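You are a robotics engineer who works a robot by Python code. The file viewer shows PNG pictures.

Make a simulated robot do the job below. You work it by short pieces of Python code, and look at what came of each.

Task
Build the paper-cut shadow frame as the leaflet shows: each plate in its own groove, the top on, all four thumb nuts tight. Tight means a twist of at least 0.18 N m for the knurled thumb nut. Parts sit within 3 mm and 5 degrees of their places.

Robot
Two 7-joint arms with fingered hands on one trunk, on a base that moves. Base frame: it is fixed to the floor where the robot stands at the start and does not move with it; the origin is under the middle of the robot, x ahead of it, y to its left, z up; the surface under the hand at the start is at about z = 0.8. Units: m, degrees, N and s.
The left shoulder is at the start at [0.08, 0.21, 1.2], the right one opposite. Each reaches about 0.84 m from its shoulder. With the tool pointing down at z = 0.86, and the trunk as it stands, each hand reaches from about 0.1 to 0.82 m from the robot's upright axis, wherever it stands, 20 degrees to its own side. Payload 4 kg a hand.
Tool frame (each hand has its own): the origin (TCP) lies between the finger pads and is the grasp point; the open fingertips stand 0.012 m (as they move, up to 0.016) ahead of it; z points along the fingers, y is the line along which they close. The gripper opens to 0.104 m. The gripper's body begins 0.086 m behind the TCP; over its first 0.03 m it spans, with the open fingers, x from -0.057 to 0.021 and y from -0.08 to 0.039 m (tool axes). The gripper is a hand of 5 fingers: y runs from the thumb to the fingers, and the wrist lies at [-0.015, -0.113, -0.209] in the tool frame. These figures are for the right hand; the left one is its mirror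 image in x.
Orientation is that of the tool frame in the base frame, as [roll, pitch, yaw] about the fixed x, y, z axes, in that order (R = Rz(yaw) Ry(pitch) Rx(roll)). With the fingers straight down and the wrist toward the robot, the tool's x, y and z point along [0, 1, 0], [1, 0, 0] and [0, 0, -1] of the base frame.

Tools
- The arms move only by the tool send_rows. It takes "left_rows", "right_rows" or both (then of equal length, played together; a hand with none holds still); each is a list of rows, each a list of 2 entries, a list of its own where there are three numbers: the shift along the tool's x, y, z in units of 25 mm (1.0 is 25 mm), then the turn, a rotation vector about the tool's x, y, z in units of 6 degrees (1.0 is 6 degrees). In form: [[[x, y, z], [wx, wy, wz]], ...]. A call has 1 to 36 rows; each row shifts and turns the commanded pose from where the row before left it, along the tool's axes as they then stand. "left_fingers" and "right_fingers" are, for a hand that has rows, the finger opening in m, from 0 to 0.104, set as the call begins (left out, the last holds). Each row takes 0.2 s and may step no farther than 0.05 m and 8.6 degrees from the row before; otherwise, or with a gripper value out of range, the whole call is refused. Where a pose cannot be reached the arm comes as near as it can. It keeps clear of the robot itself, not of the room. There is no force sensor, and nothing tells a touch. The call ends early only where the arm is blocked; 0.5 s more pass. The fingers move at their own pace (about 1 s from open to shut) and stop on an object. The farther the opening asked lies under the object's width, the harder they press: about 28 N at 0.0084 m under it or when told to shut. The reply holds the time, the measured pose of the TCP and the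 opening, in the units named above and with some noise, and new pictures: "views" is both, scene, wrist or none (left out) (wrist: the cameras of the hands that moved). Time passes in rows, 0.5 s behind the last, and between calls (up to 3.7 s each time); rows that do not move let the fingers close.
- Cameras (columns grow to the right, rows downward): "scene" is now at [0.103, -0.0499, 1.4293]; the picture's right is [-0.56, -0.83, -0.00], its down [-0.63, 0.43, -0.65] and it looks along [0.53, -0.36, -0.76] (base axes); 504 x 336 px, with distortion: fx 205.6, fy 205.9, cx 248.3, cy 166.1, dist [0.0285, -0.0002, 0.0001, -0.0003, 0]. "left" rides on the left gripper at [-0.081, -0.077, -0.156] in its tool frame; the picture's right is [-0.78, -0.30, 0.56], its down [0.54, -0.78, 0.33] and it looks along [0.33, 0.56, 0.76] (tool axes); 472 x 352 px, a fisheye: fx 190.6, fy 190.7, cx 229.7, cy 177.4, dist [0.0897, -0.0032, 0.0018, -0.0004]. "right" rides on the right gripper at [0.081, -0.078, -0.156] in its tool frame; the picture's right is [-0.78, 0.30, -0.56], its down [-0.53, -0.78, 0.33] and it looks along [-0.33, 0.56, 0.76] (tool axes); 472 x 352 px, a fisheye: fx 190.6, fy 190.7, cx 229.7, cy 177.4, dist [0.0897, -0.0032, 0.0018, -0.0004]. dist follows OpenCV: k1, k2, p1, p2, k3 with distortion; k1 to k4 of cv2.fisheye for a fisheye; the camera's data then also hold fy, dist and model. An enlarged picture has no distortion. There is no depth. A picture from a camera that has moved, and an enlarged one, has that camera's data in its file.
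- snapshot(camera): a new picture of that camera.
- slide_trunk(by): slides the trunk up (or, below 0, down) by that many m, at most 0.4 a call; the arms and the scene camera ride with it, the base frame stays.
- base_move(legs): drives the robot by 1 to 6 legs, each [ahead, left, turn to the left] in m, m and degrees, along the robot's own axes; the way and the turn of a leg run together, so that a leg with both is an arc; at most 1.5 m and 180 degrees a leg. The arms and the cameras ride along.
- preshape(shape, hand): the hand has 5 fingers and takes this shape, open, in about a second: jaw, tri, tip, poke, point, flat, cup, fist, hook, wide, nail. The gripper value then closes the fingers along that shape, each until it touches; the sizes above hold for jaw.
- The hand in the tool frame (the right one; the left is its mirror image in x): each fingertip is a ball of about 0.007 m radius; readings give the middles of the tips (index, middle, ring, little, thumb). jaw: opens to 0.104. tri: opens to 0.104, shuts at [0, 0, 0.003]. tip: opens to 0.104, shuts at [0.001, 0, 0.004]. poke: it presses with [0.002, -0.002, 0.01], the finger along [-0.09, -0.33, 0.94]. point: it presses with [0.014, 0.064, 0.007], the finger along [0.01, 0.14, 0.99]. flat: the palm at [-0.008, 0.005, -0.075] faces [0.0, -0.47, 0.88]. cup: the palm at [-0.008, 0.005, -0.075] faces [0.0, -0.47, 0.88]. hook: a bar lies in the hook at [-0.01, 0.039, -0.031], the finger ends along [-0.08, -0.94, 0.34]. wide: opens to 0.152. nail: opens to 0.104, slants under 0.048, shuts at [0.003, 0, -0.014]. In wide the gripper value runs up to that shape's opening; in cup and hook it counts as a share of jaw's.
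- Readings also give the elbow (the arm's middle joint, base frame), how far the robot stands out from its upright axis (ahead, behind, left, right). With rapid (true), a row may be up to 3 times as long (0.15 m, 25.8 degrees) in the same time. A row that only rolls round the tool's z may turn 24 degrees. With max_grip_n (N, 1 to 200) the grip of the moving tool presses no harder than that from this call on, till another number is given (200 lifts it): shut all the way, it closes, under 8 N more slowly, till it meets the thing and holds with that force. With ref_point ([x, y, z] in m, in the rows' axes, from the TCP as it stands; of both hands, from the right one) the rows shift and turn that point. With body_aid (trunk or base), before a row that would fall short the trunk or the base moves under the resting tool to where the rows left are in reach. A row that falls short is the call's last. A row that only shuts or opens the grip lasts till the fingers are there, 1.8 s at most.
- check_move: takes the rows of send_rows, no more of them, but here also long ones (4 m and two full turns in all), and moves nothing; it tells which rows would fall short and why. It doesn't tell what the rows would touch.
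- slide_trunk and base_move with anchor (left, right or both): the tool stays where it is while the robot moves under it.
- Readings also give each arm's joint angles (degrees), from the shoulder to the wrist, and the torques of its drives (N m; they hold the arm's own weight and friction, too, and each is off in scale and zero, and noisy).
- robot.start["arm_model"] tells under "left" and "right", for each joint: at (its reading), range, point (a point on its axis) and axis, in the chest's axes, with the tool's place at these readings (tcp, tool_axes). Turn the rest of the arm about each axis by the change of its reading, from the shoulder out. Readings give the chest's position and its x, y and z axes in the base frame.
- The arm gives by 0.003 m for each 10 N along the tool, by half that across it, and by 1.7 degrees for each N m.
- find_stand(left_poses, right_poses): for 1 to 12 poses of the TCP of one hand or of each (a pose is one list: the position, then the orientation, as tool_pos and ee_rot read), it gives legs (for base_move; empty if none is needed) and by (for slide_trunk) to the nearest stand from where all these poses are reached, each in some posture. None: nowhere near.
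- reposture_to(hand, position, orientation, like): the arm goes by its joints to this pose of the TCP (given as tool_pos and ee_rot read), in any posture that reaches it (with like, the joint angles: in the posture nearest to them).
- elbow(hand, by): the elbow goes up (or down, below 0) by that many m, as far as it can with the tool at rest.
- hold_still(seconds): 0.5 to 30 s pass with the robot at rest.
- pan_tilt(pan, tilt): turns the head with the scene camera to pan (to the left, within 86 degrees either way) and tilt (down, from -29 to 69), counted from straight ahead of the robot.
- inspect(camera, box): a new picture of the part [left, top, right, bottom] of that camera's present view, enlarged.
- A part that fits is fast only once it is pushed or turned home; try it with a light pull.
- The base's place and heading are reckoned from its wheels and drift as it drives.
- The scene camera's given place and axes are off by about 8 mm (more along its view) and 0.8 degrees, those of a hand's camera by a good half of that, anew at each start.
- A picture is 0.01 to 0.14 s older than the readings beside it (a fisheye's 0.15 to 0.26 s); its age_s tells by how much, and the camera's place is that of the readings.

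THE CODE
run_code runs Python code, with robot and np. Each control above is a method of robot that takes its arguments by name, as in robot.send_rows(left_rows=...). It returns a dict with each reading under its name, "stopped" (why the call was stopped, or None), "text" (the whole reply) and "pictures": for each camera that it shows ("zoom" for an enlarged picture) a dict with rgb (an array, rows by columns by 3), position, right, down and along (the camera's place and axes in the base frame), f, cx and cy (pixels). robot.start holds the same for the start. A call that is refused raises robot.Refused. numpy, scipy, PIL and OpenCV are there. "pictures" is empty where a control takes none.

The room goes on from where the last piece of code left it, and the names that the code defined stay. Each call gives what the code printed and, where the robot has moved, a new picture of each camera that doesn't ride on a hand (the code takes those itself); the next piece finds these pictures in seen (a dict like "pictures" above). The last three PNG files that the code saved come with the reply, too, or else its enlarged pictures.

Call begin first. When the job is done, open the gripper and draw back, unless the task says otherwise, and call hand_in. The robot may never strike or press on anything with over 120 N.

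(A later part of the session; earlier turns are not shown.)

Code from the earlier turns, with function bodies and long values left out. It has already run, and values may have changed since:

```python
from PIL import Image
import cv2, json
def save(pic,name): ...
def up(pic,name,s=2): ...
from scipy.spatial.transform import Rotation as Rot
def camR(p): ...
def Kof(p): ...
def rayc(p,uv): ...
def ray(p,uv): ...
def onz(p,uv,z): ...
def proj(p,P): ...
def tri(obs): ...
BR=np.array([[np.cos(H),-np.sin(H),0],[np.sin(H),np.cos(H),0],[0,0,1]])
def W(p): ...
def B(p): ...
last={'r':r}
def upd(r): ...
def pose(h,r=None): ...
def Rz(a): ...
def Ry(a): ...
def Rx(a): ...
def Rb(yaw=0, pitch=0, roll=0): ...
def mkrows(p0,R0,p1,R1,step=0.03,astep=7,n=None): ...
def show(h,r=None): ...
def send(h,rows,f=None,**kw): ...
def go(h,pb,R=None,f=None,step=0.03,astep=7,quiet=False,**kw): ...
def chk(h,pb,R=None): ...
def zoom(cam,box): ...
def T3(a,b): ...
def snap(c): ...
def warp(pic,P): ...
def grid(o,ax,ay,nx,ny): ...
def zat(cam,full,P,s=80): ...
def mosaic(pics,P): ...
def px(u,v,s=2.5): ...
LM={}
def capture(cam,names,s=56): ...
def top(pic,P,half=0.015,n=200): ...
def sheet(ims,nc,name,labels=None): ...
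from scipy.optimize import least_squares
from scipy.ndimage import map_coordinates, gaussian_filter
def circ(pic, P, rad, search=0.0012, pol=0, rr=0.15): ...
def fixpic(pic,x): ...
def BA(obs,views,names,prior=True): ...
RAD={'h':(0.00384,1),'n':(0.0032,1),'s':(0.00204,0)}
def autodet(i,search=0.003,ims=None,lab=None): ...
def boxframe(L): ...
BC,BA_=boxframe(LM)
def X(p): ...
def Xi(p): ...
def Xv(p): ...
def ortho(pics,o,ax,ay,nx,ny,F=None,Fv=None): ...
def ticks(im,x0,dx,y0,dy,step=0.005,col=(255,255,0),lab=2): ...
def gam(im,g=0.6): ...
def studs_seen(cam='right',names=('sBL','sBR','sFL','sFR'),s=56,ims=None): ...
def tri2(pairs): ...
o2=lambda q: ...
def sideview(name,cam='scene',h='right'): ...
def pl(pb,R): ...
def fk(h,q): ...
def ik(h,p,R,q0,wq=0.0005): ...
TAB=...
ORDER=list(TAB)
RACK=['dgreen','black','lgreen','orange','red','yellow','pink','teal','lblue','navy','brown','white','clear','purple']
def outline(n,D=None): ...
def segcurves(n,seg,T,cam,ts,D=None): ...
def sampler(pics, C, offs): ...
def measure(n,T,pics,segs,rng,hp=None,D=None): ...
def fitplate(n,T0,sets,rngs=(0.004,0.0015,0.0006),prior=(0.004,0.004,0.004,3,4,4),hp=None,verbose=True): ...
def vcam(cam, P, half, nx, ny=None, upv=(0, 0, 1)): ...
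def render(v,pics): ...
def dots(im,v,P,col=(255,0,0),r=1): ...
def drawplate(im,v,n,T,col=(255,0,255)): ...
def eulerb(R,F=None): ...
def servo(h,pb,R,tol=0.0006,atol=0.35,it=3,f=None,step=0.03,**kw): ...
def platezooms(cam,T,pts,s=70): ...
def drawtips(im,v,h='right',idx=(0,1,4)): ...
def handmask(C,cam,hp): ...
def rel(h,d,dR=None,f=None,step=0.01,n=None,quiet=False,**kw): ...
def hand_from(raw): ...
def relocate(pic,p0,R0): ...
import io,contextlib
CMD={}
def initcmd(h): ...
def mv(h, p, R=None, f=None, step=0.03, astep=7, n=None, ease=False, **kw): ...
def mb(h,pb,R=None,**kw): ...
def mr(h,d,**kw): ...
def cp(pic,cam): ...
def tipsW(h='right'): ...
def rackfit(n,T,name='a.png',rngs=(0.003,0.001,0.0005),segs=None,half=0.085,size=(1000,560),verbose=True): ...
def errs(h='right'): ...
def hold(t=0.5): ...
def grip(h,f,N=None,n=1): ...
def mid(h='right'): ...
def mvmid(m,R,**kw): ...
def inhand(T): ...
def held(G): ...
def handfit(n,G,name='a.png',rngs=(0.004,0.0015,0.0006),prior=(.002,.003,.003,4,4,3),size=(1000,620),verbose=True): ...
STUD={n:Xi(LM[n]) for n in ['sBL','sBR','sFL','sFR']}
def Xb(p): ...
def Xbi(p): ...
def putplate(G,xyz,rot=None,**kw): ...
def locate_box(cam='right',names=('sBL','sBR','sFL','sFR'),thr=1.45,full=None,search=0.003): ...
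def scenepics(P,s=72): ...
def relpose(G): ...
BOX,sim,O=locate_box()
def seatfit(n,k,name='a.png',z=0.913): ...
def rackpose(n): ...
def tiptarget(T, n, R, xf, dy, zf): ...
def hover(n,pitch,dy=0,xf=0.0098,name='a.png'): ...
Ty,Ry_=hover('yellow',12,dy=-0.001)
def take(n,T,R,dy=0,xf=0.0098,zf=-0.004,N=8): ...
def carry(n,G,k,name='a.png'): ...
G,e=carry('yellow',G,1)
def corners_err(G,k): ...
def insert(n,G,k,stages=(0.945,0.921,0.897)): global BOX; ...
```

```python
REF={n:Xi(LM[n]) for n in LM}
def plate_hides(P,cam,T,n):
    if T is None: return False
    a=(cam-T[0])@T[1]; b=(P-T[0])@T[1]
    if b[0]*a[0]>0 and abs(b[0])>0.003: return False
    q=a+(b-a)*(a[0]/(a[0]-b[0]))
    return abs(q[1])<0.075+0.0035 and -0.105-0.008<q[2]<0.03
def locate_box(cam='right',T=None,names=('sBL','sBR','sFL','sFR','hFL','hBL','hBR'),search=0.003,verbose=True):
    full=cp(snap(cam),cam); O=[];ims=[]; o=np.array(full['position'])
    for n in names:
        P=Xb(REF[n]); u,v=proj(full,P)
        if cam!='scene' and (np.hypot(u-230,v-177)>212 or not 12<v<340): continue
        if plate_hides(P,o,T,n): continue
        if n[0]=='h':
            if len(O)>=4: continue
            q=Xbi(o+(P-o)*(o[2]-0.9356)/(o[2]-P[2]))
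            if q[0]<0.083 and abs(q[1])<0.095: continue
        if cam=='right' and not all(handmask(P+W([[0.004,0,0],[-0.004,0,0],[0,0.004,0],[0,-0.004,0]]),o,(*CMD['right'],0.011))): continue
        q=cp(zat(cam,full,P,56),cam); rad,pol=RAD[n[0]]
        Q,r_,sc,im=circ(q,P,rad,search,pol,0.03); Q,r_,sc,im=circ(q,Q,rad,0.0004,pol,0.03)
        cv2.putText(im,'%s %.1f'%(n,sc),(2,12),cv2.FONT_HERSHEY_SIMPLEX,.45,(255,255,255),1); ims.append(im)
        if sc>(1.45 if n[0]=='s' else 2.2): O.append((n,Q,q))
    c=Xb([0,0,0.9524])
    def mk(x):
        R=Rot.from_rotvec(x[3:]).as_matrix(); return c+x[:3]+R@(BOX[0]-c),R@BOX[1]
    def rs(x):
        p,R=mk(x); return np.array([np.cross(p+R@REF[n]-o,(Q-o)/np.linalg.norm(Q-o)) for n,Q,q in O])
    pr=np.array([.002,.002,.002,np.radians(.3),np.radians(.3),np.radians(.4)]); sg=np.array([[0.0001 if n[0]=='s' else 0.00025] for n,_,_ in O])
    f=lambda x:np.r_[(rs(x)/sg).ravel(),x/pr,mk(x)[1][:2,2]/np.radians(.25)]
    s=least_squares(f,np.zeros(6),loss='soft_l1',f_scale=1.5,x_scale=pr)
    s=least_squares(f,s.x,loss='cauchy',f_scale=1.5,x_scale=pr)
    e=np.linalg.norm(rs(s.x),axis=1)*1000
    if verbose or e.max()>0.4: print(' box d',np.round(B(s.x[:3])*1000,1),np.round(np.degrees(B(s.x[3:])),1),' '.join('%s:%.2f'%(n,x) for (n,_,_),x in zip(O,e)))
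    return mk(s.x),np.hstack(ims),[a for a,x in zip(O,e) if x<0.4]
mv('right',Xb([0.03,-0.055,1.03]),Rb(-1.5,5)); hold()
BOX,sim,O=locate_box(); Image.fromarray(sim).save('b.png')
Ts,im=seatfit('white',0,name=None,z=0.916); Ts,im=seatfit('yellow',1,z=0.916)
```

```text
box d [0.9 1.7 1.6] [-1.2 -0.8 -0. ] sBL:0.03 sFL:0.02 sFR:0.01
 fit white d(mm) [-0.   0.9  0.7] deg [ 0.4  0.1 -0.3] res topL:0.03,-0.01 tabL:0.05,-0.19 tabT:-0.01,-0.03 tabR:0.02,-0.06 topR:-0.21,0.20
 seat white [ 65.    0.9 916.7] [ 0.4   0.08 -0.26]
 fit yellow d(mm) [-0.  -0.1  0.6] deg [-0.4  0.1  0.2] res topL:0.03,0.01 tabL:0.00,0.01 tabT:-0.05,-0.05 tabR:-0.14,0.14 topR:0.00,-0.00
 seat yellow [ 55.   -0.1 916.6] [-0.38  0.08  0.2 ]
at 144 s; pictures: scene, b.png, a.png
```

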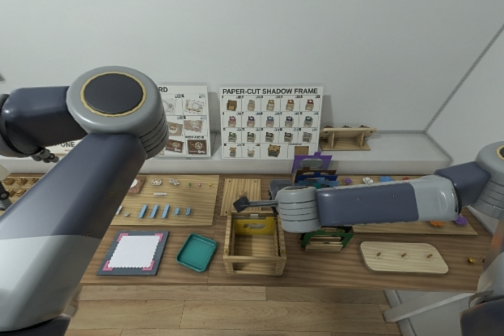

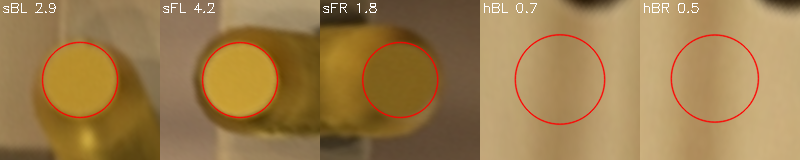

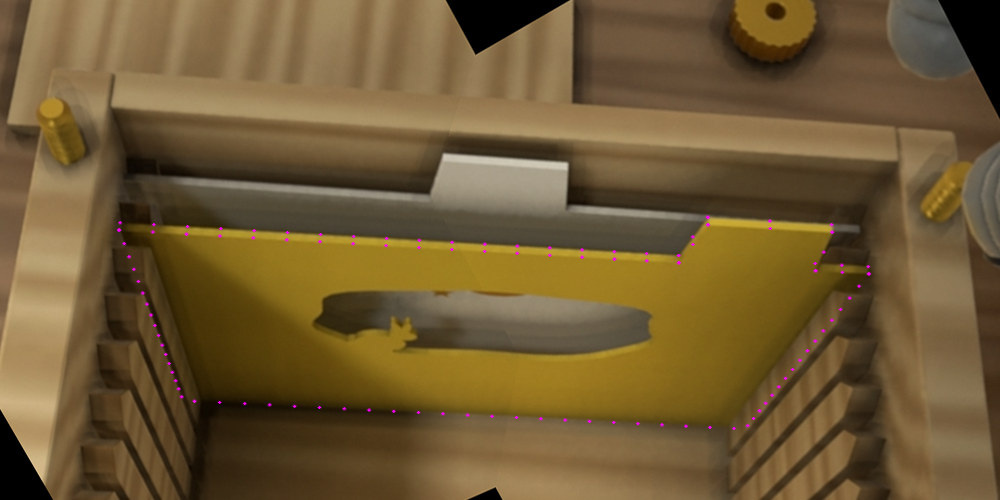

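```python
def insert(n,G,k,stages=(0.945,0.921,0.897)):
    global BOX
    x=0.065-0.01*k; ims=[]
    for zb in stages:
        for att in range(3):
            zc=Xbi(held(G)[0])[2]-0.105
            if zc<0.95 and zc-zb>0.008: putplate(G,[x,0,zc-0.002+0.105],step=0.004)
            putplate(G,[x,0,zb+0.105],step=0.015 if zb>0.94 else 0.004); hold()
            BOX,sim,O=locate_box(T=held(G),verbose=False)
            with contextlib.redirect_stdout(io.StringIO()):
                G2,e,im,zs=handfit(n,G,rngs=(0.003,0.0012,0.0006),name=None,size=(700,430),verbose=False)
            ex,ey,ez=corners_err(G2,k); sh=np.linalg.norm(G2[0]-G[0])*1000; an=np.degrees(Rot.from_matrix(G[1].T@G2[1]).magnitude())
            print(' zb',zb,'ex',np.round(ex,1),'ey %.1f'%ey,'z',np.round(ez,1),'shift %.1f %.1f'%(sh,an),'res %.2f'%e.max(),'marks',[o[0] for o in O])
            if len(O)<2 or np.sort(e)[-3]>0.35 or len(e)<8 or (zb<0.94 and (sh>2.5 or an>2.5)):
                Image.fromarray(im).save('a.png'); Image.fromarray(sim).save('b.png'); raise RuntimeError('check')
            G=G2; last['G']=G
            if np.abs(ex).max()<(2.0 if zb>0.91 else 1.5) and abs(ey)<(2.0 if zb>0.94 else 1.2): break
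        else:
            Image.fromarray(im).save('a.png'); raise RuntimeError('no convergence')
    return finish(n,G,k,im)
def finish(n,G,k,im):
    global BOX
    x=0.065-0.01*k
    T=held(G); tz=((tipsW()[[0,1,4]]-T[0])@T[1])[:,2].min()
    ztop=0.9375+0.0095-tz
    putplate(G,[x,0,ztop],step=0.008); hold()
    with contextlib.redirect_stdout(io.StringIO()):
        Tq,iq=rackfit(n,held(G),name=None,verbose=False,segs=dict(topL=(.05,.95),tabL=(.15,.9),tabT=(.1,.9),topR=(.05,.95)))
    dz=Xbi(Tq[0])[2]-ztop; print(' before release top %.4f dz %.1f'%(ztop,dz*1000))
    if dz>0.004:
        Image.fromarray(iq).save('a.png'); raise RuntimeError('stuck')
    grip('right',0.008,n=3); hold()
    mr('right',(0,0,0.012),step=0.006); mv('right',Xb([x+0.01,-0.055,1.035]),Rb(-1.5,5),step=0.025); hold()
    BOX,sim,O=locate_box(verbose=False)
    Ts,im2=seatfit(n,k,name=None,z=0.9165)
    Image.fromarray(np.hstack([im,cv2.resize(im2,(860,430))])).save('c.png')
    return Ts
def pick(n,pitch,dy=0):
    T,R=hover(n,pitch,dy=dy,name='a.png')
    T0=rackpose(n)
    if np.abs(T[0]-T0[0]).max()>0.0045: raise RuntimeError('rack pose odd')
    G=take(n,T,R,dy=dy); last['G']=G
    G,e=carry(n,G,ORDER.index(n),name='b.png'); last['G']=G
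    if np.sort(e)[-3]>0.3 or len(e)<8: raise RuntimeError('fit poor')
    return G
G=pick('orange',20)
```

```text
fit orange d(mm) [ 0.7 -0.5 -2.1] deg [ 0.1  0.2 -0.2] res topL:-0.01,0.00 tabL:-0.00,-0.01 tabT:0.01,0.01 tabR:-0.08,-0.08 topR:0.01,0.01 left:0.00,-0.00 right:0.10,-0.03
 plate [ 0.6227 -0.4801  0.9211] [ 0.11  0.17 -1.45] tips in plate frame [[9.1, 9.6, 37.1], [9.2, -8.7, 37.3], [-12.4, 0.3, 30.3]]
 fit orange d(mm) [ 0.2 -0.8  0.4] deg [-0.  -0.1  0. ] res topL:-0.00,0.00 tabL:0.02,0.02 tabT:-0.01,-0.01 left:0.02,-0.02 right:0.02,-0.00
 plate [ 0.6229 -0.4809  0.9215] [ 0.1   0.03 -1.45] tips in plate frame [[9.6, 9.7, 17.5], [9.7, -8.6, 17.7], [-11.8, 0.4, 10.7]]
 closed 0.0002 [[5.7, 8.8, -6.0], [6.1, -8.3, -6.1], [-6.2, -0.2, -9.6]]
 fit orange d(mm) [-0.8  0.7  0.5] deg [-1.5  1.2  2.3] res topL:-0.00,-0.00 tabL:0.08,-0.04 left:0.00,-0.01 right:0.01,-0.00 bot:-0.00,0.00
 plate(box) [  46.2    4.3 1100.4] [-1.33  1.3   2.13] tips [[5.5, 7.6, -8.6], [6.1, -10.5, -8.9], [-7.0, -2.5, -9.2]]
at 163 s; pictures: scene, a.png, b.png
```

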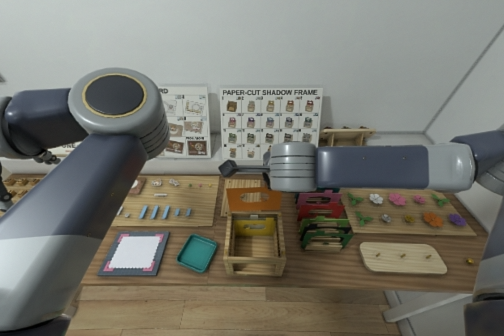

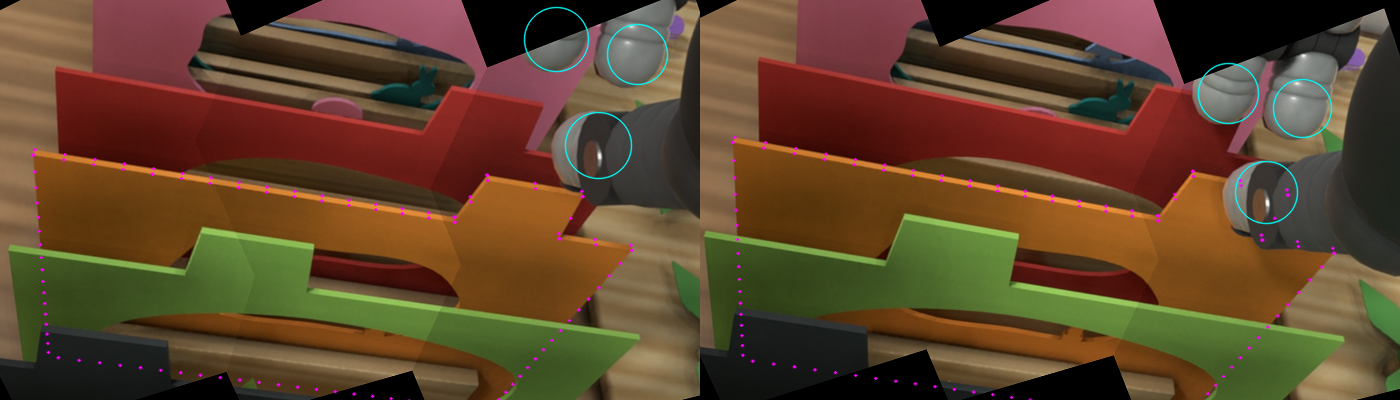

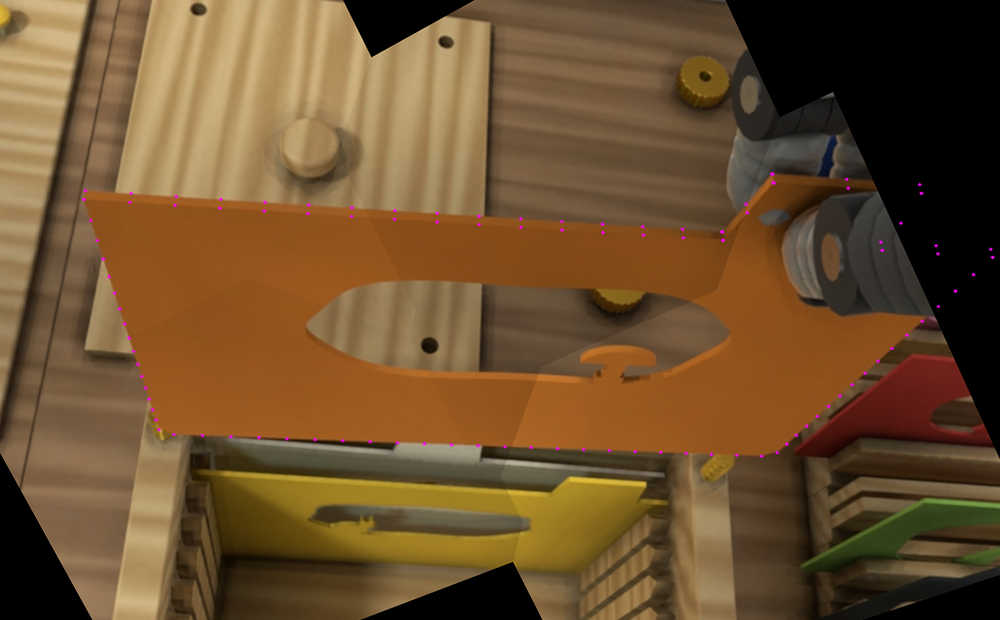

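```python
Ts=insert('orange',G,2); show('right')
```

```text
zb 0.945 ex [0.1 1.1] ey 0.9 z [947.1 946.8] shift 0.2 0.5 res 0.06 marks ['sFL', 'sFR', 'hBL', 'hBR']
!! off [ 0.6 -5.4  4.3] 0.5 None
 zb 0.921 ex [0.3 4.3] ey 1.7 z [932.6 922.7] shift 4.7 4.4 res 0.13 marks ['sFL', 'sFR']
Traceback (most recent call last):
  File "code46", line 1, in <module>
    Ts=insert('orange',G,2); show('right')
  File "code45", line 16, in insert
    Image.fromarray(im).save('a.png'); Image.fromarray(sim).save('b.png'); raise RuntimeError('check')
                                                                           ^^^^^^^^^^^^^^^^^^^^^^^^^^^
RuntimeError: check
at 168 s; pictures: scene, a.png, b.png
```

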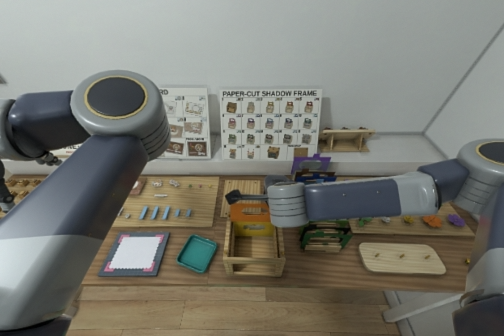

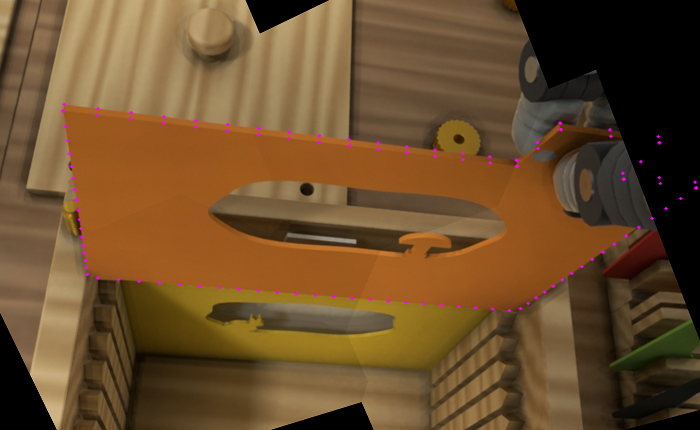

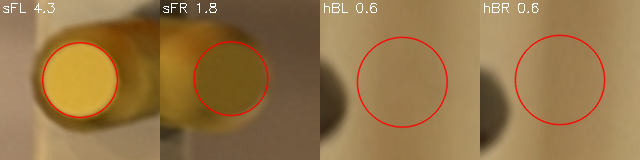

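```python
show('right'); errs(); print(last['r']['chest position'],last['r']['chest axes'],last['r']['right_joint torques'])
print(B(BOX[0])*1000,eulerb(BOX[1]))
mr('right',(0,0,0.03),step=0.006); hold(); show('right'); errs()
G=last['G']
BOX,sim,O=locate_box(T=held(G),search=0.006)
print(B(BOX[0])*1000,eulerb(BOX[1]))
G,e,im,zs=handfit('orange',G,rngs=(0.007,0.003,0.0012,0.0006),prior=(.002,.003,.003,5,5,5)); Image.fromarray(sim).save('b.png')
```

```text
right t=168 bench [ 0.5846 -0.2865  1.0403] roll,pitch,yaw [ 1.1  6.2 -4.5] w 0.0002 q [28.1, 88.2, -104.2, 113.7, 38.3, -81.0, 100.0] elb [ 0.449 -0.587  1.298] stop None
   tool-cmd [ 0.5 -5.2  4.3] cam-cmd [ 0.7 -6.1  4.9]
[0.0172, -0.2489, 1.3029] [[0.917, -0.3989, -0.0023], [0.3989, 0.917, 0.001], [0.0017, -0.0018, 1.0]] [-4.23, 7.27, 3.44, 0.66, -0.51, 1.3, -0.21]
[ 541.1353 -233.8383   -4.3206] [ 0.05 -0.03 -1.27]
right t=170 bench [ 0.5841 -0.2829  1.0667] roll,pitch,yaw [ 1.4  6.1 -4.1] w 0.0002 q [28.5, 90.8, -99.4, 114.7, 43.1, -82.9, 97.5] elb [ 0.447 -0.591  1.308] stop None
   tool-cmd [ 0.  -1.6  0.7] cam-cmd [ 1.4 -1.3  1.9]
 box d [ 0.5 -0.8 -9. ] [-1.9 -2.2  0.1] sBL:1.11 sFL:0.39 sFR:0.06 hBL:0.08
[ 577.9118 -266.5387  -12.1311] [-1.83 -2.25 -1.12]
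 fit orange d(mm) [-0.2 -0.7  1.7] deg [2.3 0.5 1.3] res topL:-0.08,0.05 tabL:-0.07,-0.08 left:1.93,-0.01 right:-0.17,0.11 bot:0.03,-0.07
 plate(box) [  45.6    2.1 1055.6] [2.33 0.42 1.15] tips [[4.8, 8.6, -9.0], [4.8, -9.6, -8.5], [-7.0, -0.8, -8.6]]
at 170 s; pictures: scene, a.png, b.png
```

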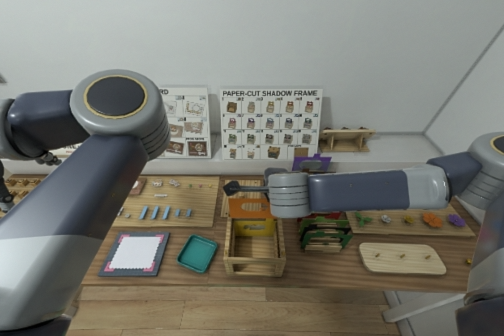

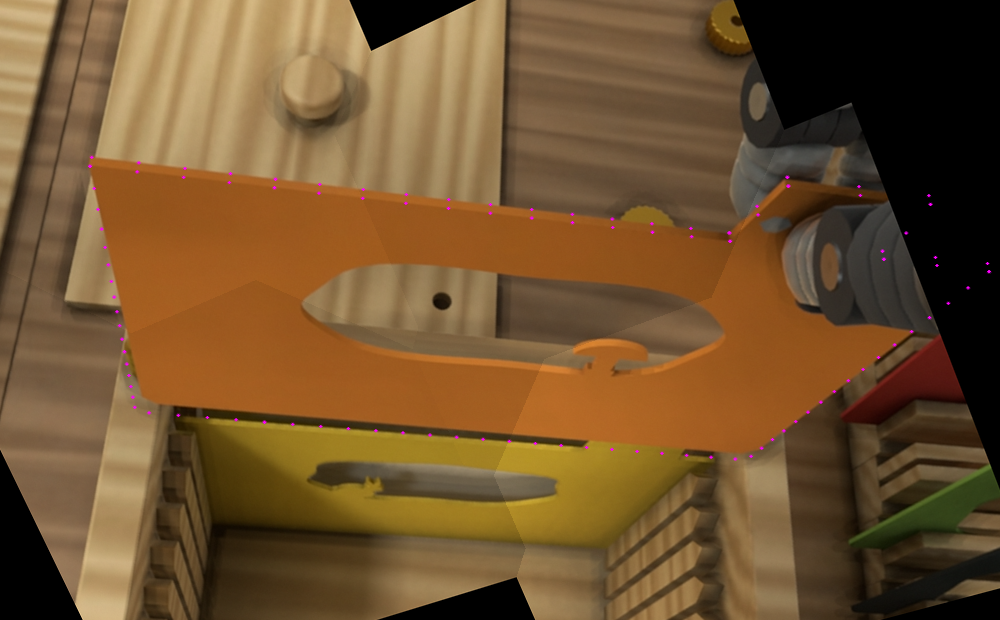

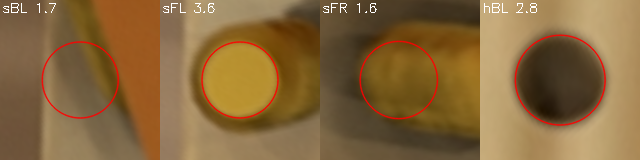

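```python
def studfind(q,P,search=0.006):
    half=0.022;n=220;res=2*half/n; im,Gd=top(q,P,half,n); f=im.astype(float)+4
    br=np.clip((0.56-f[...,2]/f[...,1])/0.16,0,1)*np.clip((1.62-f[...,0]/f[...,1])/0.12,0,1)
    o=np.array(q['position']); m=np.zeros((n,n),np.uint8)
    for dz in np.linspace(0,0.0168,18):
        Q=P-[0,0,dz]; s=(o[2]-P[2])/(o[2]-Q[2]); d=B(o+(Q-o)*s-P); r_=(0.00204 if dz==0 else 0.00285)*s
        cv2.circle(m,(int((n/2-.5-d[1]/res)*16),int((n/2-.5-d[0]/res)*16)),int(r_/res*16),1,-1,cv2.LINE_8,4)
    ring=cv2.dilate(m,cv2.getStructuringElement(cv2.MORPH_ELLIPSE,(15,15)))-m
    K=(m/m.sum()-ring/ring.sum()).astype(np.float32)
    S=int(search/res); c=cv2.matchTemplate(np.pad(br,S).astype(np.float32),K,cv2.TM_CCORR)
    j=np.unravel_index(c.argmax(),c.shape)
    Q=P+W([-(j[0]-S)*res,-(j[1]-S)*res,0])
    Q2,r_,sc,im=circ(q,Q,0.00204,0.00045,0,0.02)
    return Q2,float(c.max()),sc,im
def locate_box(cam='right',T=None,names=('sBL','sBR','sFL','sFR'),search=0.006,verbose=True):
    full=cp(snap(cam),cam); O=[];ims=[]; o=np.array(full['position'])
    for n in names:
        P=Xb(REF[n]); u,v=proj(full,P)
        if cam!='scene' and (np.hypot(u-230,v-177)>215 or not 12<v<340): continue
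        if plate_hides(P,o,T,n): continue
        if cam=='right' and not all(handmask(P+W([[0.003,0,0],[-0.003,0,0],[0,0.003,0],[0,-0.003,0]]),o,(*CMD['right'],0.011))): continue
        q=cp(zat(cam,full,P,56),cam)
        Q,m,sc,im=studfind(q,P,search)
        cv2.putText(im,'%s %.2f %.1f'%(n,m,sc),(2,12),cv2.FONT_HERSHEY_SIMPLEX,.45,(255,255,255),1); ims.append(im)
        if m>0.62 and sc>1.3: O.append((n,Q,q))
    if not O: return BOX,np.hstack(ims),O
    c=Xb([0,0,0.9524])
    def mk(x):
        R=Rot.from_rotvec(x[3:]).as_matrix(); return c+x[:3]+R@(BOX[0]-c),R@BOX[1]
    def rs(x):
        p,R=mk(x); return np.array([np.cross(p+R@REF[n]-o,(Q-o)/np.linalg.norm(Q-o)) for n,Q,q in O])
    pr=np.array([.004,.004,.004,np.radians(2),np.radians(2),np.radians(.6)])
    f=lambda x:np.r_[(rs(x)/0.0001).ravel(),x/pr,mk(x)[1][:2,2]/np.radians(.2)]
    s=least_squares(f,np.zeros(6),x_scale=pr)
    e=np.linalg.norm(rs(s.x),axis=1)*1000
    if verbose or e.max()>0.25: print(' box',cam,'d',np.round(B(s.x[:3])*1000,1),eulerb(mk(s.x)[1]),' '.join('%s:%.2f'%(n,x) for (n,_,_),x in zip(O,e)))
    return mk(s.x),np.hstack(ims),(O if e.max()<0.4 else [])
def feat(c):
    l=np.log(np.maximum(c,0)+6); return np.stack([(l[...,0]-l[...,1])/0.16,(l[...,2]-l[...,1])/0.2,l.mean(-1)/0.6],-1)
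PCOL={}
def measure(n,T,pics,segs,rng,hp=None,D=None):
    cam=np.array(pics[0]['position']); M=[]; ds=0.00008; K=int(rng/ds)+12; ss=np.arange(-K,K+1)*ds
    f0=PCOL.get(n) if n!='clear' else None
    for seg,(t0,t1) in segs.items():
        ts=np.linspace(t0,t1,40); cur,e=segcurves(n,seg,T,cam,ts,D)
        Gs=[];ok=np.ones(len(ts),bool); ab=np.array(outline(n)[seg]); dd=ab[1]-ab[0]; no=T[1]@np.array([0,dd[1],-dd[0]])
        for c in cur:
            C=T[0]+c@T[1].T; d=C-cam; d/=np.linalg.norm(d,axis=1)[:,None]; nn=np.cross(e,d); nn/=np.linalg.norm(nn,axis=1)[:,None]
            if nn[len(nn)//2]@no<0: nn=-nn
            raw,v=sampler(pics,C,nn[:,None]*ss[None,:,None]); ok&=v&handmask(C,cam,hp)
            col=np.sqrt(np.maximum(raw,0)+8)*16
            g=np.sqrt(np.linalg.norm(gaussian_filter(col,(0.7,2.2,0),order=(0,1,0)),axis=2))
            if f0 is not None and len(cur)==1:
                L=np.exp(-0.5*np.sum((feat(gaussian_filter(raw,(0,2,0)))-f0)**2,-1)/2)
                g=g*(0.15+np.roll(L,7,1))*(1.15-0.8*np.roll(L,-7,1))
            elif f0 is not None and c is cur[0]:
                L=np.exp(-0.5*np.sum((feat(gaussian_filter(raw,(0,2,0)))-f0)**2,-1)/2); wt=0.3+np.roll(L,7,1)
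            Gs.append(g)
            if c is cur[0]: C0,n0,c0=C,nn,c
        if ok.sum()<6: continue
        G=np.mean(Gs,0)
        if f0 is not None and len(cur)==2: G=G*wt
        G=G[ok]; tt=ts[ok]; tt=(tt-tt[0])/(tt[-1]-tt[0]); Ls=np.linalg.norm(C0[ok][0]-C0[ok][-1])
        k=K-12; sl=min(2*k,int(Ls*0.1/ds)+1); cand=np.arange(-k,k+1,1.); best=(-1,0,0)
        for dsl in np.linspace(-sl,sl,min(121,2*sl+1)):
            idx=np.clip(cand[:,None]+dsl*(tt-.5)[None]+K,0,2*K-1); i0=idx.astype(int); f=idx-i0; rr=np.arange(len(tt))[None]
            sc=(G[rr,i0]*(1-f)+G[rr,i0+1]*f).mean(1); j=sc.argmax()
            if sc[j]>best[0]: best=(sc[j],cand[j],dsl)
        for j,s in [(0,best[1]-best[2]/2),(-1,best[1]+best[2]/2)]:
            M.append(dict(seg=seg,loc=c0[ok][j],n=n0[ok][j],q=C0[ok][j]+n0[ok][j]*s*ds,w=min(1,np.sqrt(Ls/0.05)),sc=best[0],cam=cam,e=e))
    return M
def platecolour(n,T,pics):
    pts=np.array([[0,y,z] for y in (0.068,0.064) for z in np.linspace(-0.008,-0.03,6)]+[[0,y,-0.005] for y in np.linspace(0.06,0.0,6)])
    C=T[0]+pts@T[1].T; c,v=sampler(pics,C,np.zeros((len(C),1,3))); PCOL[n]=np.median(feat(c[v,0]),0)
_fit=fitplate
def fitplate(n,T0,sets,**kw):
    platecolour(n,T0,sets[0][0]); return _fit(n,T0,sets,**kw)
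BOX=(BC+W([0.001,0.002,0]),Rz(BA_+0.1))
G,e,im,zs=handfit('orange',G,rngs=(0.007,0.003,0.0012,0.0006),prior=(.002,.003,.003,5,5,5))
BOX,sim,O=locate_box(T=held(G)); BS,sim2,O2=locate_box('scene'); Image.fromarray(np.hstack([sim,sim2])).save('b.png')
print(B(BOX[0]),B(BS[0]),relpose(G))
```

```text
fit orange d(mm) [ 0.1  0.3 -0.2] deg [-0.8 -1.  -0.6] res topL:0.00,0.00 tabL:-0.00,-0.00 left:0.00,-0.00 right:0.00,0.00 bot:-0.00,0.00
 plate(box) [  45.7    2.4 1055.4] [ 1.49 -0.59  0.51] tips [[5.3, 8.2, -9.3], [5.5, -10.0, -9.2], [-6.5, -1.3, -8.9]]
 box right d [-0.2  0.5 -1.9] [ 0.   -0.01 -1.51] sFL:0.00 sFR:0.00
 box scene d [-0.6 -1.7  2.4] [ 0.06  0.1  -1.5 ] sBL:0.04 sFL:0.05 sFR:0.03
[ 0.5417 -0.2385 -0.0019] [ 0.5394 -0.2393  0.0005] (array([  45. ,   -0. , 1057.4]), array([ 46. ,   2.7, 952.4]), array([ 1.49, -0.59,  0.5 ]))
at 170 s; pictures: a.png, b.png
```

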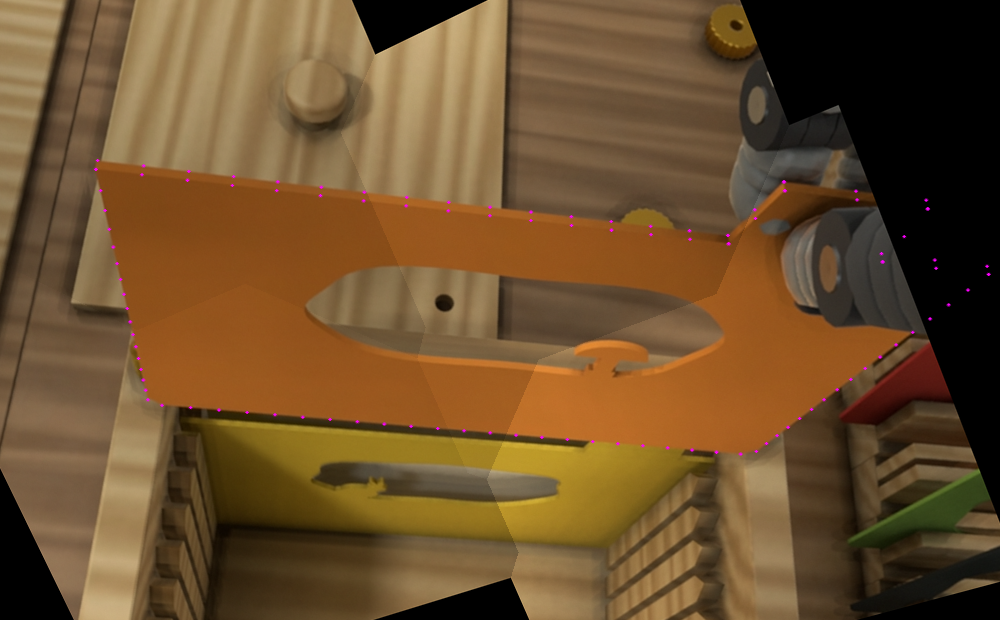

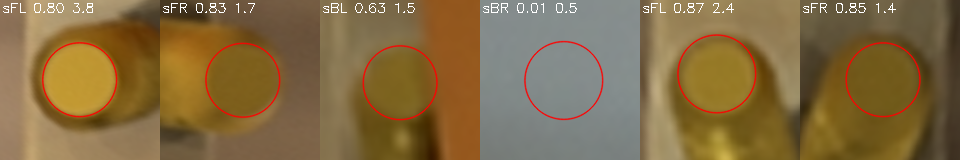

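```python
def look(n,G,k,rngs=(0.003,0.0012,0.0006)):
    global BOX
    with contextlib.redirect_stdout(io.StringIO()):
        G2,e,im,zs=handfit(n,G,rngs=rngs,name=None,size=(700,430),verbose=False)
    Bx,sim,O=locate_box(T=held(G2),verbose=False)
    if len(O)>=2: BOX=Bx
    ex,ey,ez=corners_err(G2,k); sh=np.linalg.norm(G2[0]-G[0])*1000; an=np.degrees(Rot.from_matrix(G[1].T@G2[1]).magnitude())
    pm,_=pose('right')
    print(' ex',np.round(ex,1),'ey %.1f'%ey,'z',np.round(ez,1),'rot',np.round(eulerb(held(G2)[1],BOX[1]),1),'shift %.1f %.1f'%(sh,an),'res %.2f'%e.max(),'studs',len(O),'box',np.round(B(BOX[0])*1000,1),'rd',np.round(B(pm-CMD['right'][0])*1000,1))
    if len(O)<2 or np.sort(e)[-3]>0.3 or len(e)<8:
        Image.fromarray(im).save('a.png'); Image.fromarray(sim).save('b.png'); raise RuntimeError('check')
    last['G']=G2
    return G2,ex,ey,ez,sh,an,im
k=2;x=0.045
putplate(G,[x,0,0.947+0.105],step=0.004); hold(); G,ex,ey,ez,sh,an,im=look('orange',G,k)
putplate(G,[x,0,0.939+0.105],step=0.004); hold(); G,ex,ey,ez,sh,an,im=look('orange',G,k)
BS,sim2,O2=locate_box('scene')
zs_=scenepics(Xb([x,0,0.945]),80); T=held(G)
v=vcam(zs_['position'],Xb([x,0,0.945]),0.1,1400,500); im2=render(v,[zs_]); drawplate(im2,v,'orange',T); dots(im2,v,Xb(list(STUD.values())),(0,255,0))
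for y in (0.0759,-0.0759,0.0878,-0.0878): dots(im2,v,Xb([[a,y,0.9356] for a in np.arange(-0.07,0.07,0.007)]),(0,255,255))
Image.fromarray(im2).save('a.png')
```

```text
ex [ 0.6 -0. ] ey 1.0 z [945.7 946.4] rot [-0.2 -0.2 -0.2] shift 0.2 0.4 res 0.04 studs 2 box [ 541.6 -239.8   -1. ] rd [0.7 0.7 0.9]
 ex [2.4 0.2] ey -1.1 z [939.1 939.2] rot [-0.  -0.1 -0.8] shift 0.5 0.6 res 0.00 studs 2 box [ 541.  -238.7   -1.1] rd [ 0.4 -0.6  1.4]
 box scene d [ 0.2 -1.6  1.4] [-0.08  0.1  -1.54] sBL:0.03 sFL:0.03 sFR:0.02
at 173 s; pictures: scene, a.png
```

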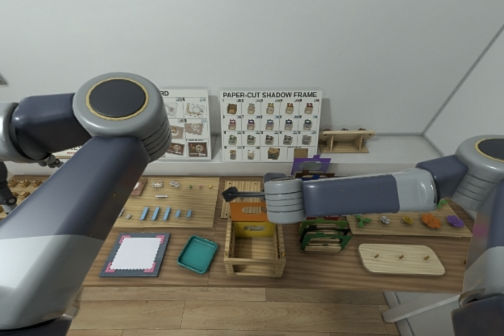

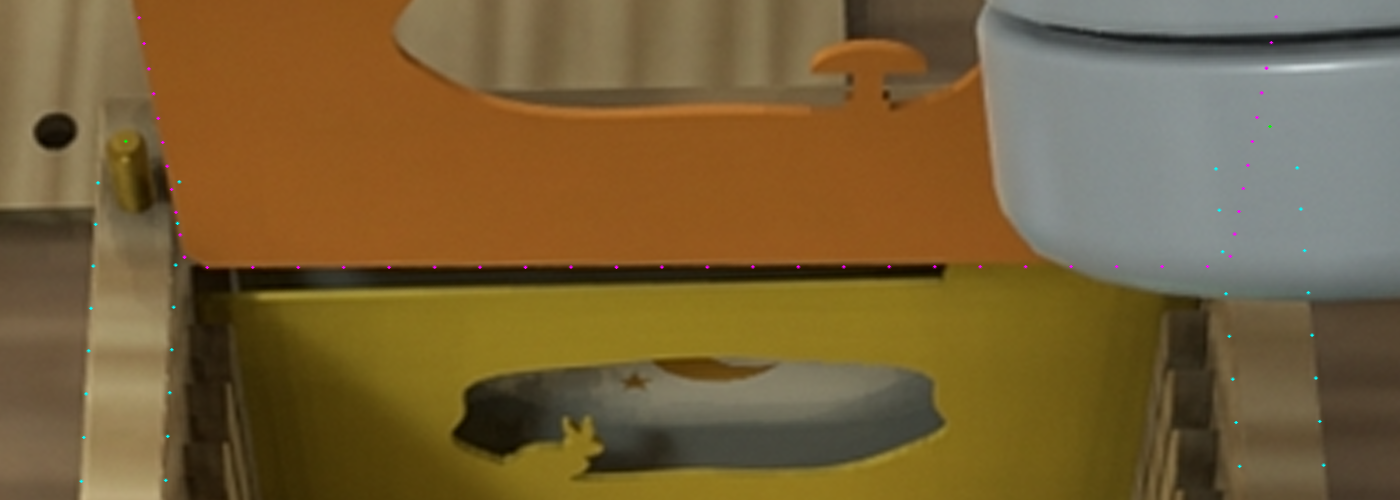

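```python
def putcorner(G,x,s,y,z,roll,**kw):
    o=np.array([x,y,z])-Rx(roll)@[0,s*0.075,-0.105]
    return putplate(G,o,[roll,0,0],**kw)
def insert(n,G,k,first=True):
    x=0.065-0.01*k; s=1 if TAB[n]<=0 else -1
    if first:
        putplate(G,[x,0,0.952+0.105],step=0.015); hold(); G,ex,ey,ez,sh,an,im=look(n,G,k)
    putcorner(G,x,s,s*0.073,0.942,-3*s,step=0.005,astep=1.5)
    putcorner(G,x,s,s*0.073,0.9305,-3*s,step=0.003); hold()
    G,ex,ey,ez,sh,an,im=look(n,G,k)
    if an>2.0 or ez[0 if s>0 else 1]>932.6: Image.fromarray(im).save('a.png'); raise RuntimeError('corner')
    putcorner(G,x,s,s*0.0757,0.9302,-3*s,step=0.002)
    putcorner(G,x,s,s*0.0755,0.928,0,astep=0.75)
    putplate(G,[x,0,0.922+0.105],step=0.003); hold()
    for att in range(3):
        G,ex,ey,ez,sh,an,im=look(n,G,k)
        if an>2.5 or ez.max()>926: Image.fromarray(im).save('a.png'); raise RuntimeError('caught')
        putplate(G,[x,0,0.920+0.105],step=0.003)
        if np.abs(ex).max()<2.2: break
        hold()
    else: raise RuntimeError('no convergence')
    putplate(G,[x,0,0.897+0.105],step=0.004); hold()
    G,ex,ey,ez,sh,an,im=look(n,G,k)
    if an>2.5 or ez.max()>901 or np.abs(ex).max()>2.0: Image.fromarray(im).save('a.png'); raise RuntimeError('groove')
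    return finish(n,G,k,im)
Ts=insert('orange',G,2,first=False); show('right')
```

```text
ex [-0.8  0. ] ey -0.7 z [930.3 938.3] rot [-3.   0.   0.3] shift 0.2 0.2 res 0.00 studs 2 box [ 541.1 -240.1   -1. ] rd [ 0.8 -0.7  0.5]
 ex [-0.2 -0.4] ey -1.0 z [923.3 922.7] rot [ 0.2 -0.  -0. ] shift 0.2 0.2 res 0.04 studs 2 box [ 541.4 -238.5   -1.8] rd [ 1.2 -0.5  1.1]
 ex [0.2 0. ] ey -0.4 z [896.3 897.4] rot [-0.4  0.  -0. ] shift 0.3 0.4 res 0.07 studs 2 box [ 541.3 -239.1   -1.9] rd [-0.3 -1.7  1.1]
 before release top 0.9393 dz -0.1
 fit orange d(mm) [-0.   0.5 -1.3] deg [ 0.   0.1 -0. ] res topL:0.01,-0.01 tabL:-0.06,-0.07 tabT:-0.02,-0.03 tabR:-0.10,0.05 topR:0.06,0.05
 seat orange [ 45.    0.5 915.2] [ 0.01  0.07 -0.  ]
right t=189 bench [ 0.5966 -0.2967  1.0357] roll,pitch,yaw [ 0.1  5.1 -1.5] w 0.0076 q [31.3, 88.1, -104.4, 111.9, 39.4, -76.0, 93.6] elb [ 0.439 -0.603  1.298] stop None
at 189 s; pictures: scene, c.png
```

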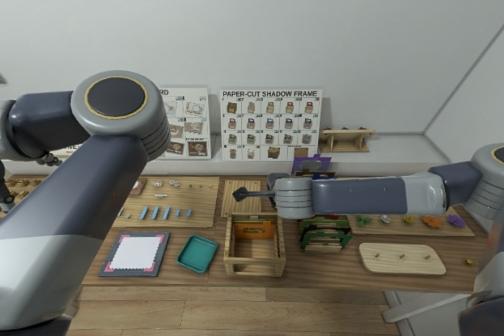

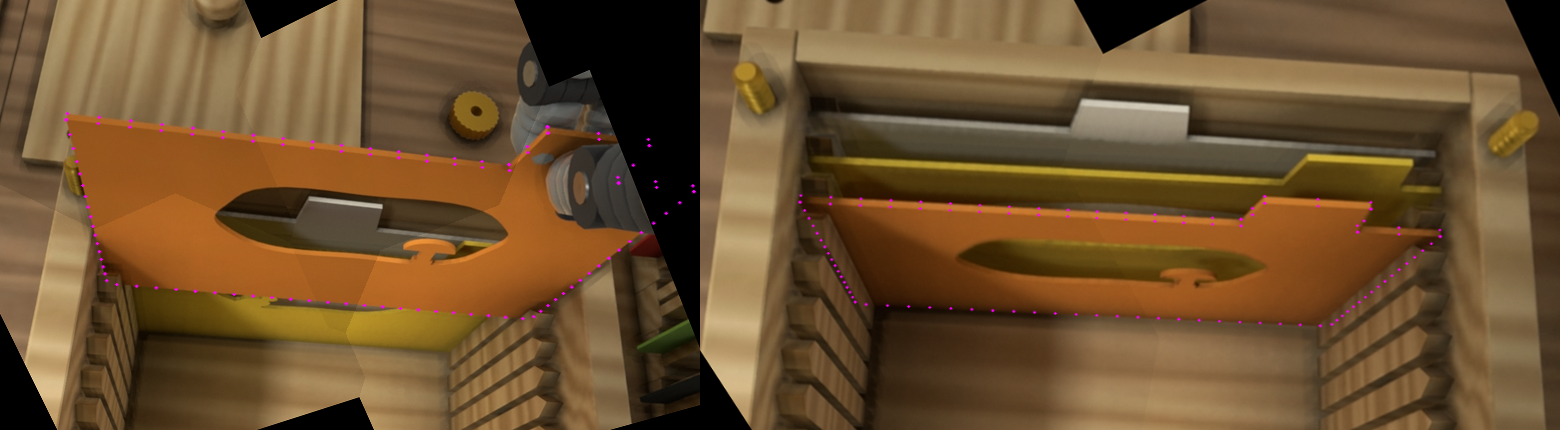

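```python
_hover=hover
def pick(n,pitch,dy=0,zf=-0.0045):
    f=io.StringIO()
    try:
        with contextlib.redirect_stdout(f):
            T,R=hover(n,pitch,dy=dy,name='a.png')
            T0=rackpose(n)
            if np.abs(T[0]-T0[0]).max()>0.0045: raise RuntimeError('rack pose odd')
            G=take(n,T,R,dy=dy,zf=zf); last['G']=G
            G,e=carry(n,G,ORDER.index(n),name=None); last['G']=G
            if np.sort(e)[-3]>0.3 or len(e)<8: raise RuntimeError('fit poor')
    finally:
        print('\n'.join(l[:170] for l in f.getvalue().split('\n') if not l.startswith(' fit') or True))
    return G
G=pick('red',6); Ts=insert('red',G,3); show('right')
```

```text
fit red d(mm) [ 1.4  3.3 -0.6] deg [0.  0.5 0. ] res topL:-0.01,-0.00 tabL:0.08,0.07 tabT:-0.01,-0.01 tabR:0.08,0.08 topR:-0.00,-0.00 left:-0.01,-0.00 right:-0.01,-0.02
 plate [ 0.647  -0.4768  0.9266] [ 0.04  0.53 -1.2 ] tips in plate frame [[7.7, 5.8, 35.7], [8.1, -11.6, 35.8], [-14.5, -3.0, 34.1]]
 fit red d(mm) [-0.2  0.8 -1.2] deg [ 0. -0.  0.] res topL:-0.01,0.01 tabL:0.10,-0.07 tabT:-0.00,-0.00 left:0.00,-0.00 right:0.02,0.01
 plate [ 0.6469 -0.476   0.9254] [ 0.07  0.53 -1.16] tips in plate frame [[9.8, 8.2, 19.1], [10.1, -9.2, 19.3], [-12.4, -0.6, 17.6]]
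 closed 0.0 [[4.1, 8.8, -4.4], [5.3, -8.5, -4.1], [-8.3, -0.2, -5.1]]
 fit red d(mm) [-0.6 -1.3  0.6] deg [0.2 0.3 1.6] res topL:0.00,0.00 tabL:0.34,-0.30 left:-0.01,0.00 right:-0.01,0.00 bot:0.01,0.00
 plate(box) [  34.     0.9 1097.6] [0.08 0.3  1.56] tips [[5.4, 9.9, -5.0], [6.3, -7.1, -6.3], [-7.2, 1.3, -5.6]]

 ex [-2.  -3.1] ey -0.2 z [951.  951.1] rot [-0.   0.2 -0.4] shift 0.5 0.4 res 0.37 studs 2 box [ 543.  -238.7   -1.7] rd [-0.5 -1.3  1.5]
 ex [-0.4  0.1] ey -1.5 z [930.8 938.6] rot [-3.   0.   0.2] shift 0.2 0.1 res 0.29 studs 2 box [ 543.1 -238.9   -1.8] rd [-0.8 -1.   0.9]
 ex [1.4 0.7] ey -0.7 z [923.5 923.6] rot [-0.  -0.  -0.2] shift 0.1 0.1 res 0.42 studs 2 box [ 542.1 -238.4   -3.3] rd [ 0.2 -1.7  1.8]
 ex [-0.1 -0.1] ey -1.1 z [895.6 895.7] rot [-0.  -0.6  0. ] shift 0.6 0.7 res 0.43 studs 2 box [ 543.5 -237.3   -2.5] rd [-2.7 -3.   1.7]
 before release top 0.9350 dz 0.1
 fit red d(mm) [-0.1 -1.1 -1.2] deg [ 0. -0. -0.] res topL:0.00,0.00 tabL:0.02,0.01 tabT:-0.00,-0.00 tabR:-0.03,-0.03 topR:0.00,0.00
 seat red [ 34.9  -1.1 915.3] [ 0.03 -0.01 -0.02]
right t=225 bench [ 0.5864 -0.2957  1.0346] roll,pitch,yaw [-0.2  5.  -1.7] w 0.0066 q [29.7, 91.5, -106.7, 113.6, 40.9, -76.0, 97.9] elb [ 0.443 -0.594  1.314] stop None
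at 225 s; pictures: scene, a.png, c.png
```

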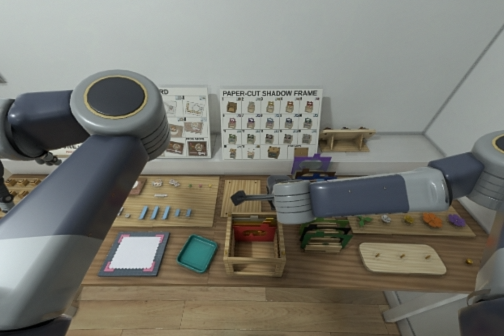

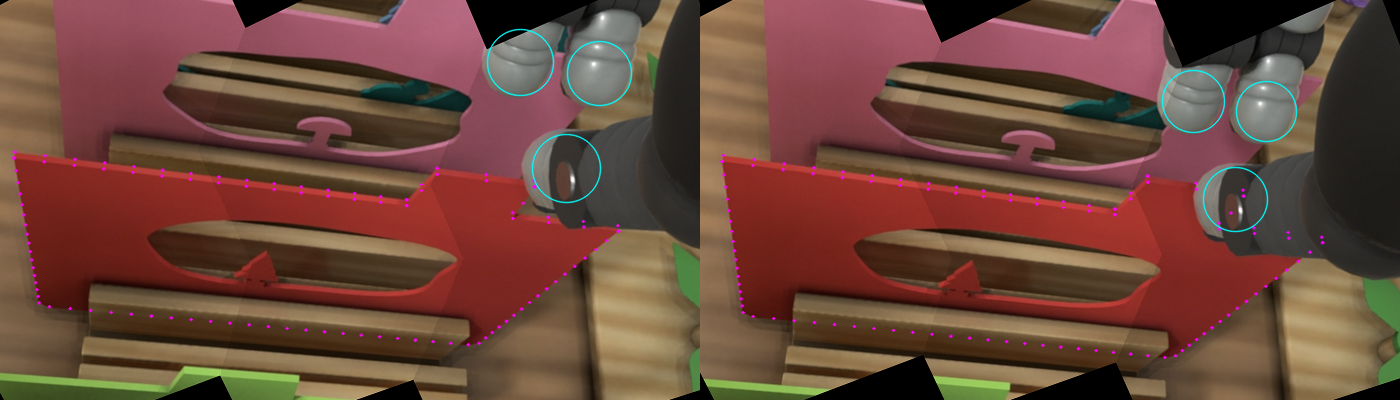

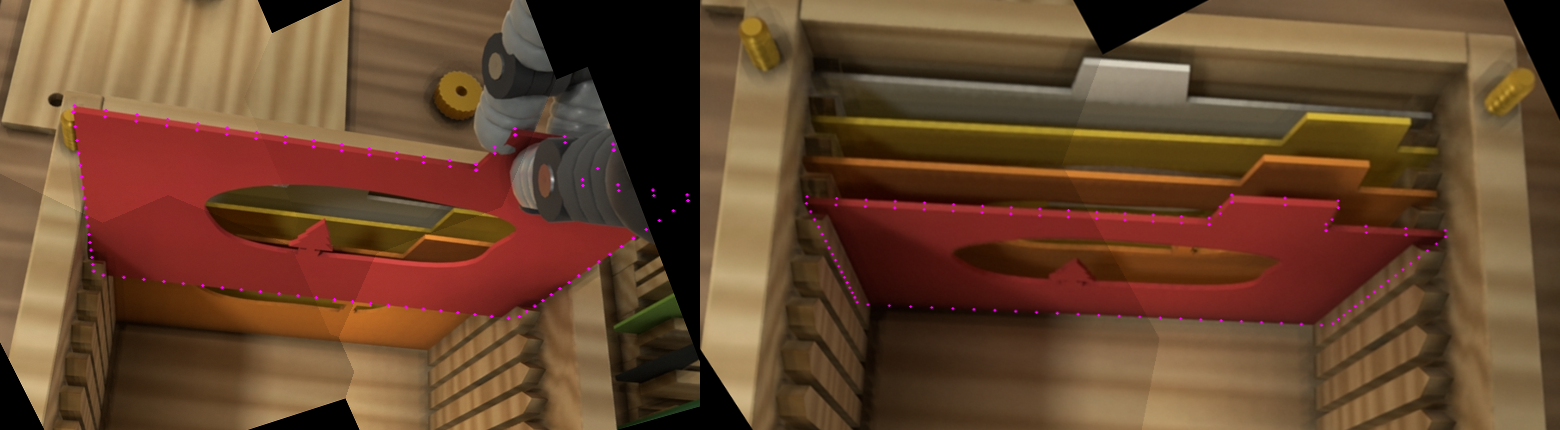

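```python
RO=W([0.001,0.003,-0.001])
_rackpose=rackpose
def rackpose(n):
    p,R=_rackpose(n); return p+RO,R
def pick(n,pitch,dy=0,zf=-0.005,verbose=False):
    global RO
    f=io.StringIO(); ok=False
    try:
        with contextlib.redirect_stdout(f):
            T,R=hover(n,pitch,dy=dy,name='a.png')
            T0=rackpose(n); print(' rack dev',np.round(B(T[0]-T0[0])*1000,1))
            if np.abs(T[0]-T0[0]).max()>0.0045: raise RuntimeError('rack pose odd')
            RO=RO+0.6*(T[0]-T0[0])
            G=take(n,T,R,dy=dy,zf=zf); last['G']=G
            G,e=carry(n,G,ORDER.index(n),name=None); last['G']=G
            if np.sort(e)[-3]>0.3 or len(e)<8: raise RuntimeError('fit poor')
        ok=True
    finally:
        print('\n'.join(l[:170] for l in f.getvalue().split('\n') if l and (not ok or verbose or not l.startswith((' fit',' plate [')))))
    return G
import os
def small(name,s=0.6):
    im=Image.open(name); im.resize((int(im.width*s),int(im.height*s)),Image.LANCZOS).save(name)
G=pick('pink',8); small('a.png'); Ts=insert('pink',G,4); small('c.png',0.75); show('right')
```

```text
rack dev [-0.3 -2.6  0. ]
 closed 0.0002 [[3.5, 8.9, -7.2], [5.0, -9.1, -6.3], [-8.5, -0.6, -6.7]]
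 plate(box) [  24.2    0.8 1097.6] [-0.68  0.85  5.24] tips [[6.0, 10.0, -6.7], [5.6, -9.4, -6.7], [-5.6, 0.1, -7.1]]
 ex [-0.7  0. ] ey 1.1 z [951.6 950.9] rot [0.3 0.1 0.3] shift 0.2 0.1 res 0.12 studs 2 box [ 542.2 -239.7   -2.1] rd [0.6 0.1 0.8]
 ex [ 0.1 -0.7] ey -1.4 z [931.8 939.1] rot [-2.8  0.3 -0.3] shift 0.3 0.3 res 0.07 studs 2 box [ 542.  -239.7   -2.9] rd [ 0.1 -0.8  0.6]
 ex [-0.6 -0.1] ey -0.4 z [922.2 922.4] rot [-0.1  0.   0.2] shift 0.0 0.1 res 0.11 studs 2 box [ 542.2 -239.4   -3.2] rd [-1.5 -2.3  1.7]
 ex [1.  0.4] ey 1.1 z [896.9 895.9] rot [ 0.4 -0.2 -0.2] shift 0.2 0.6 res 0.20 studs 2 box [ 542.  -239.6   -2.5] rd [-0.4 -0.   2.2]
 before release top 0.9358 dz 3.9
 fit pink d(mm) [-0.  -0.5  0.7] deg [ 0.1 -0.   0. ] res topL:0.01,0.00 tabL:0.01,0.01 tabT:-0.00,-0.00 tabR:-0.18,0.13 topR:-0.00,-0.00
 seat pink [ 25.   -0.5 917.2] [ 0.12 -0.04  0.02]
right t=261 bench [ 0.5756 -0.2977  1.0332] roll,pitch,yaw [ 0.   4.8 -1.5] w 0.0093 q [29.8, 93.9, -107.9, 115.9, 41.9, -75.5, 100.6] elb [ 0.442 -0.598  1.324] stop None
at 261 s; pictures: scene, a.png, c.png
```

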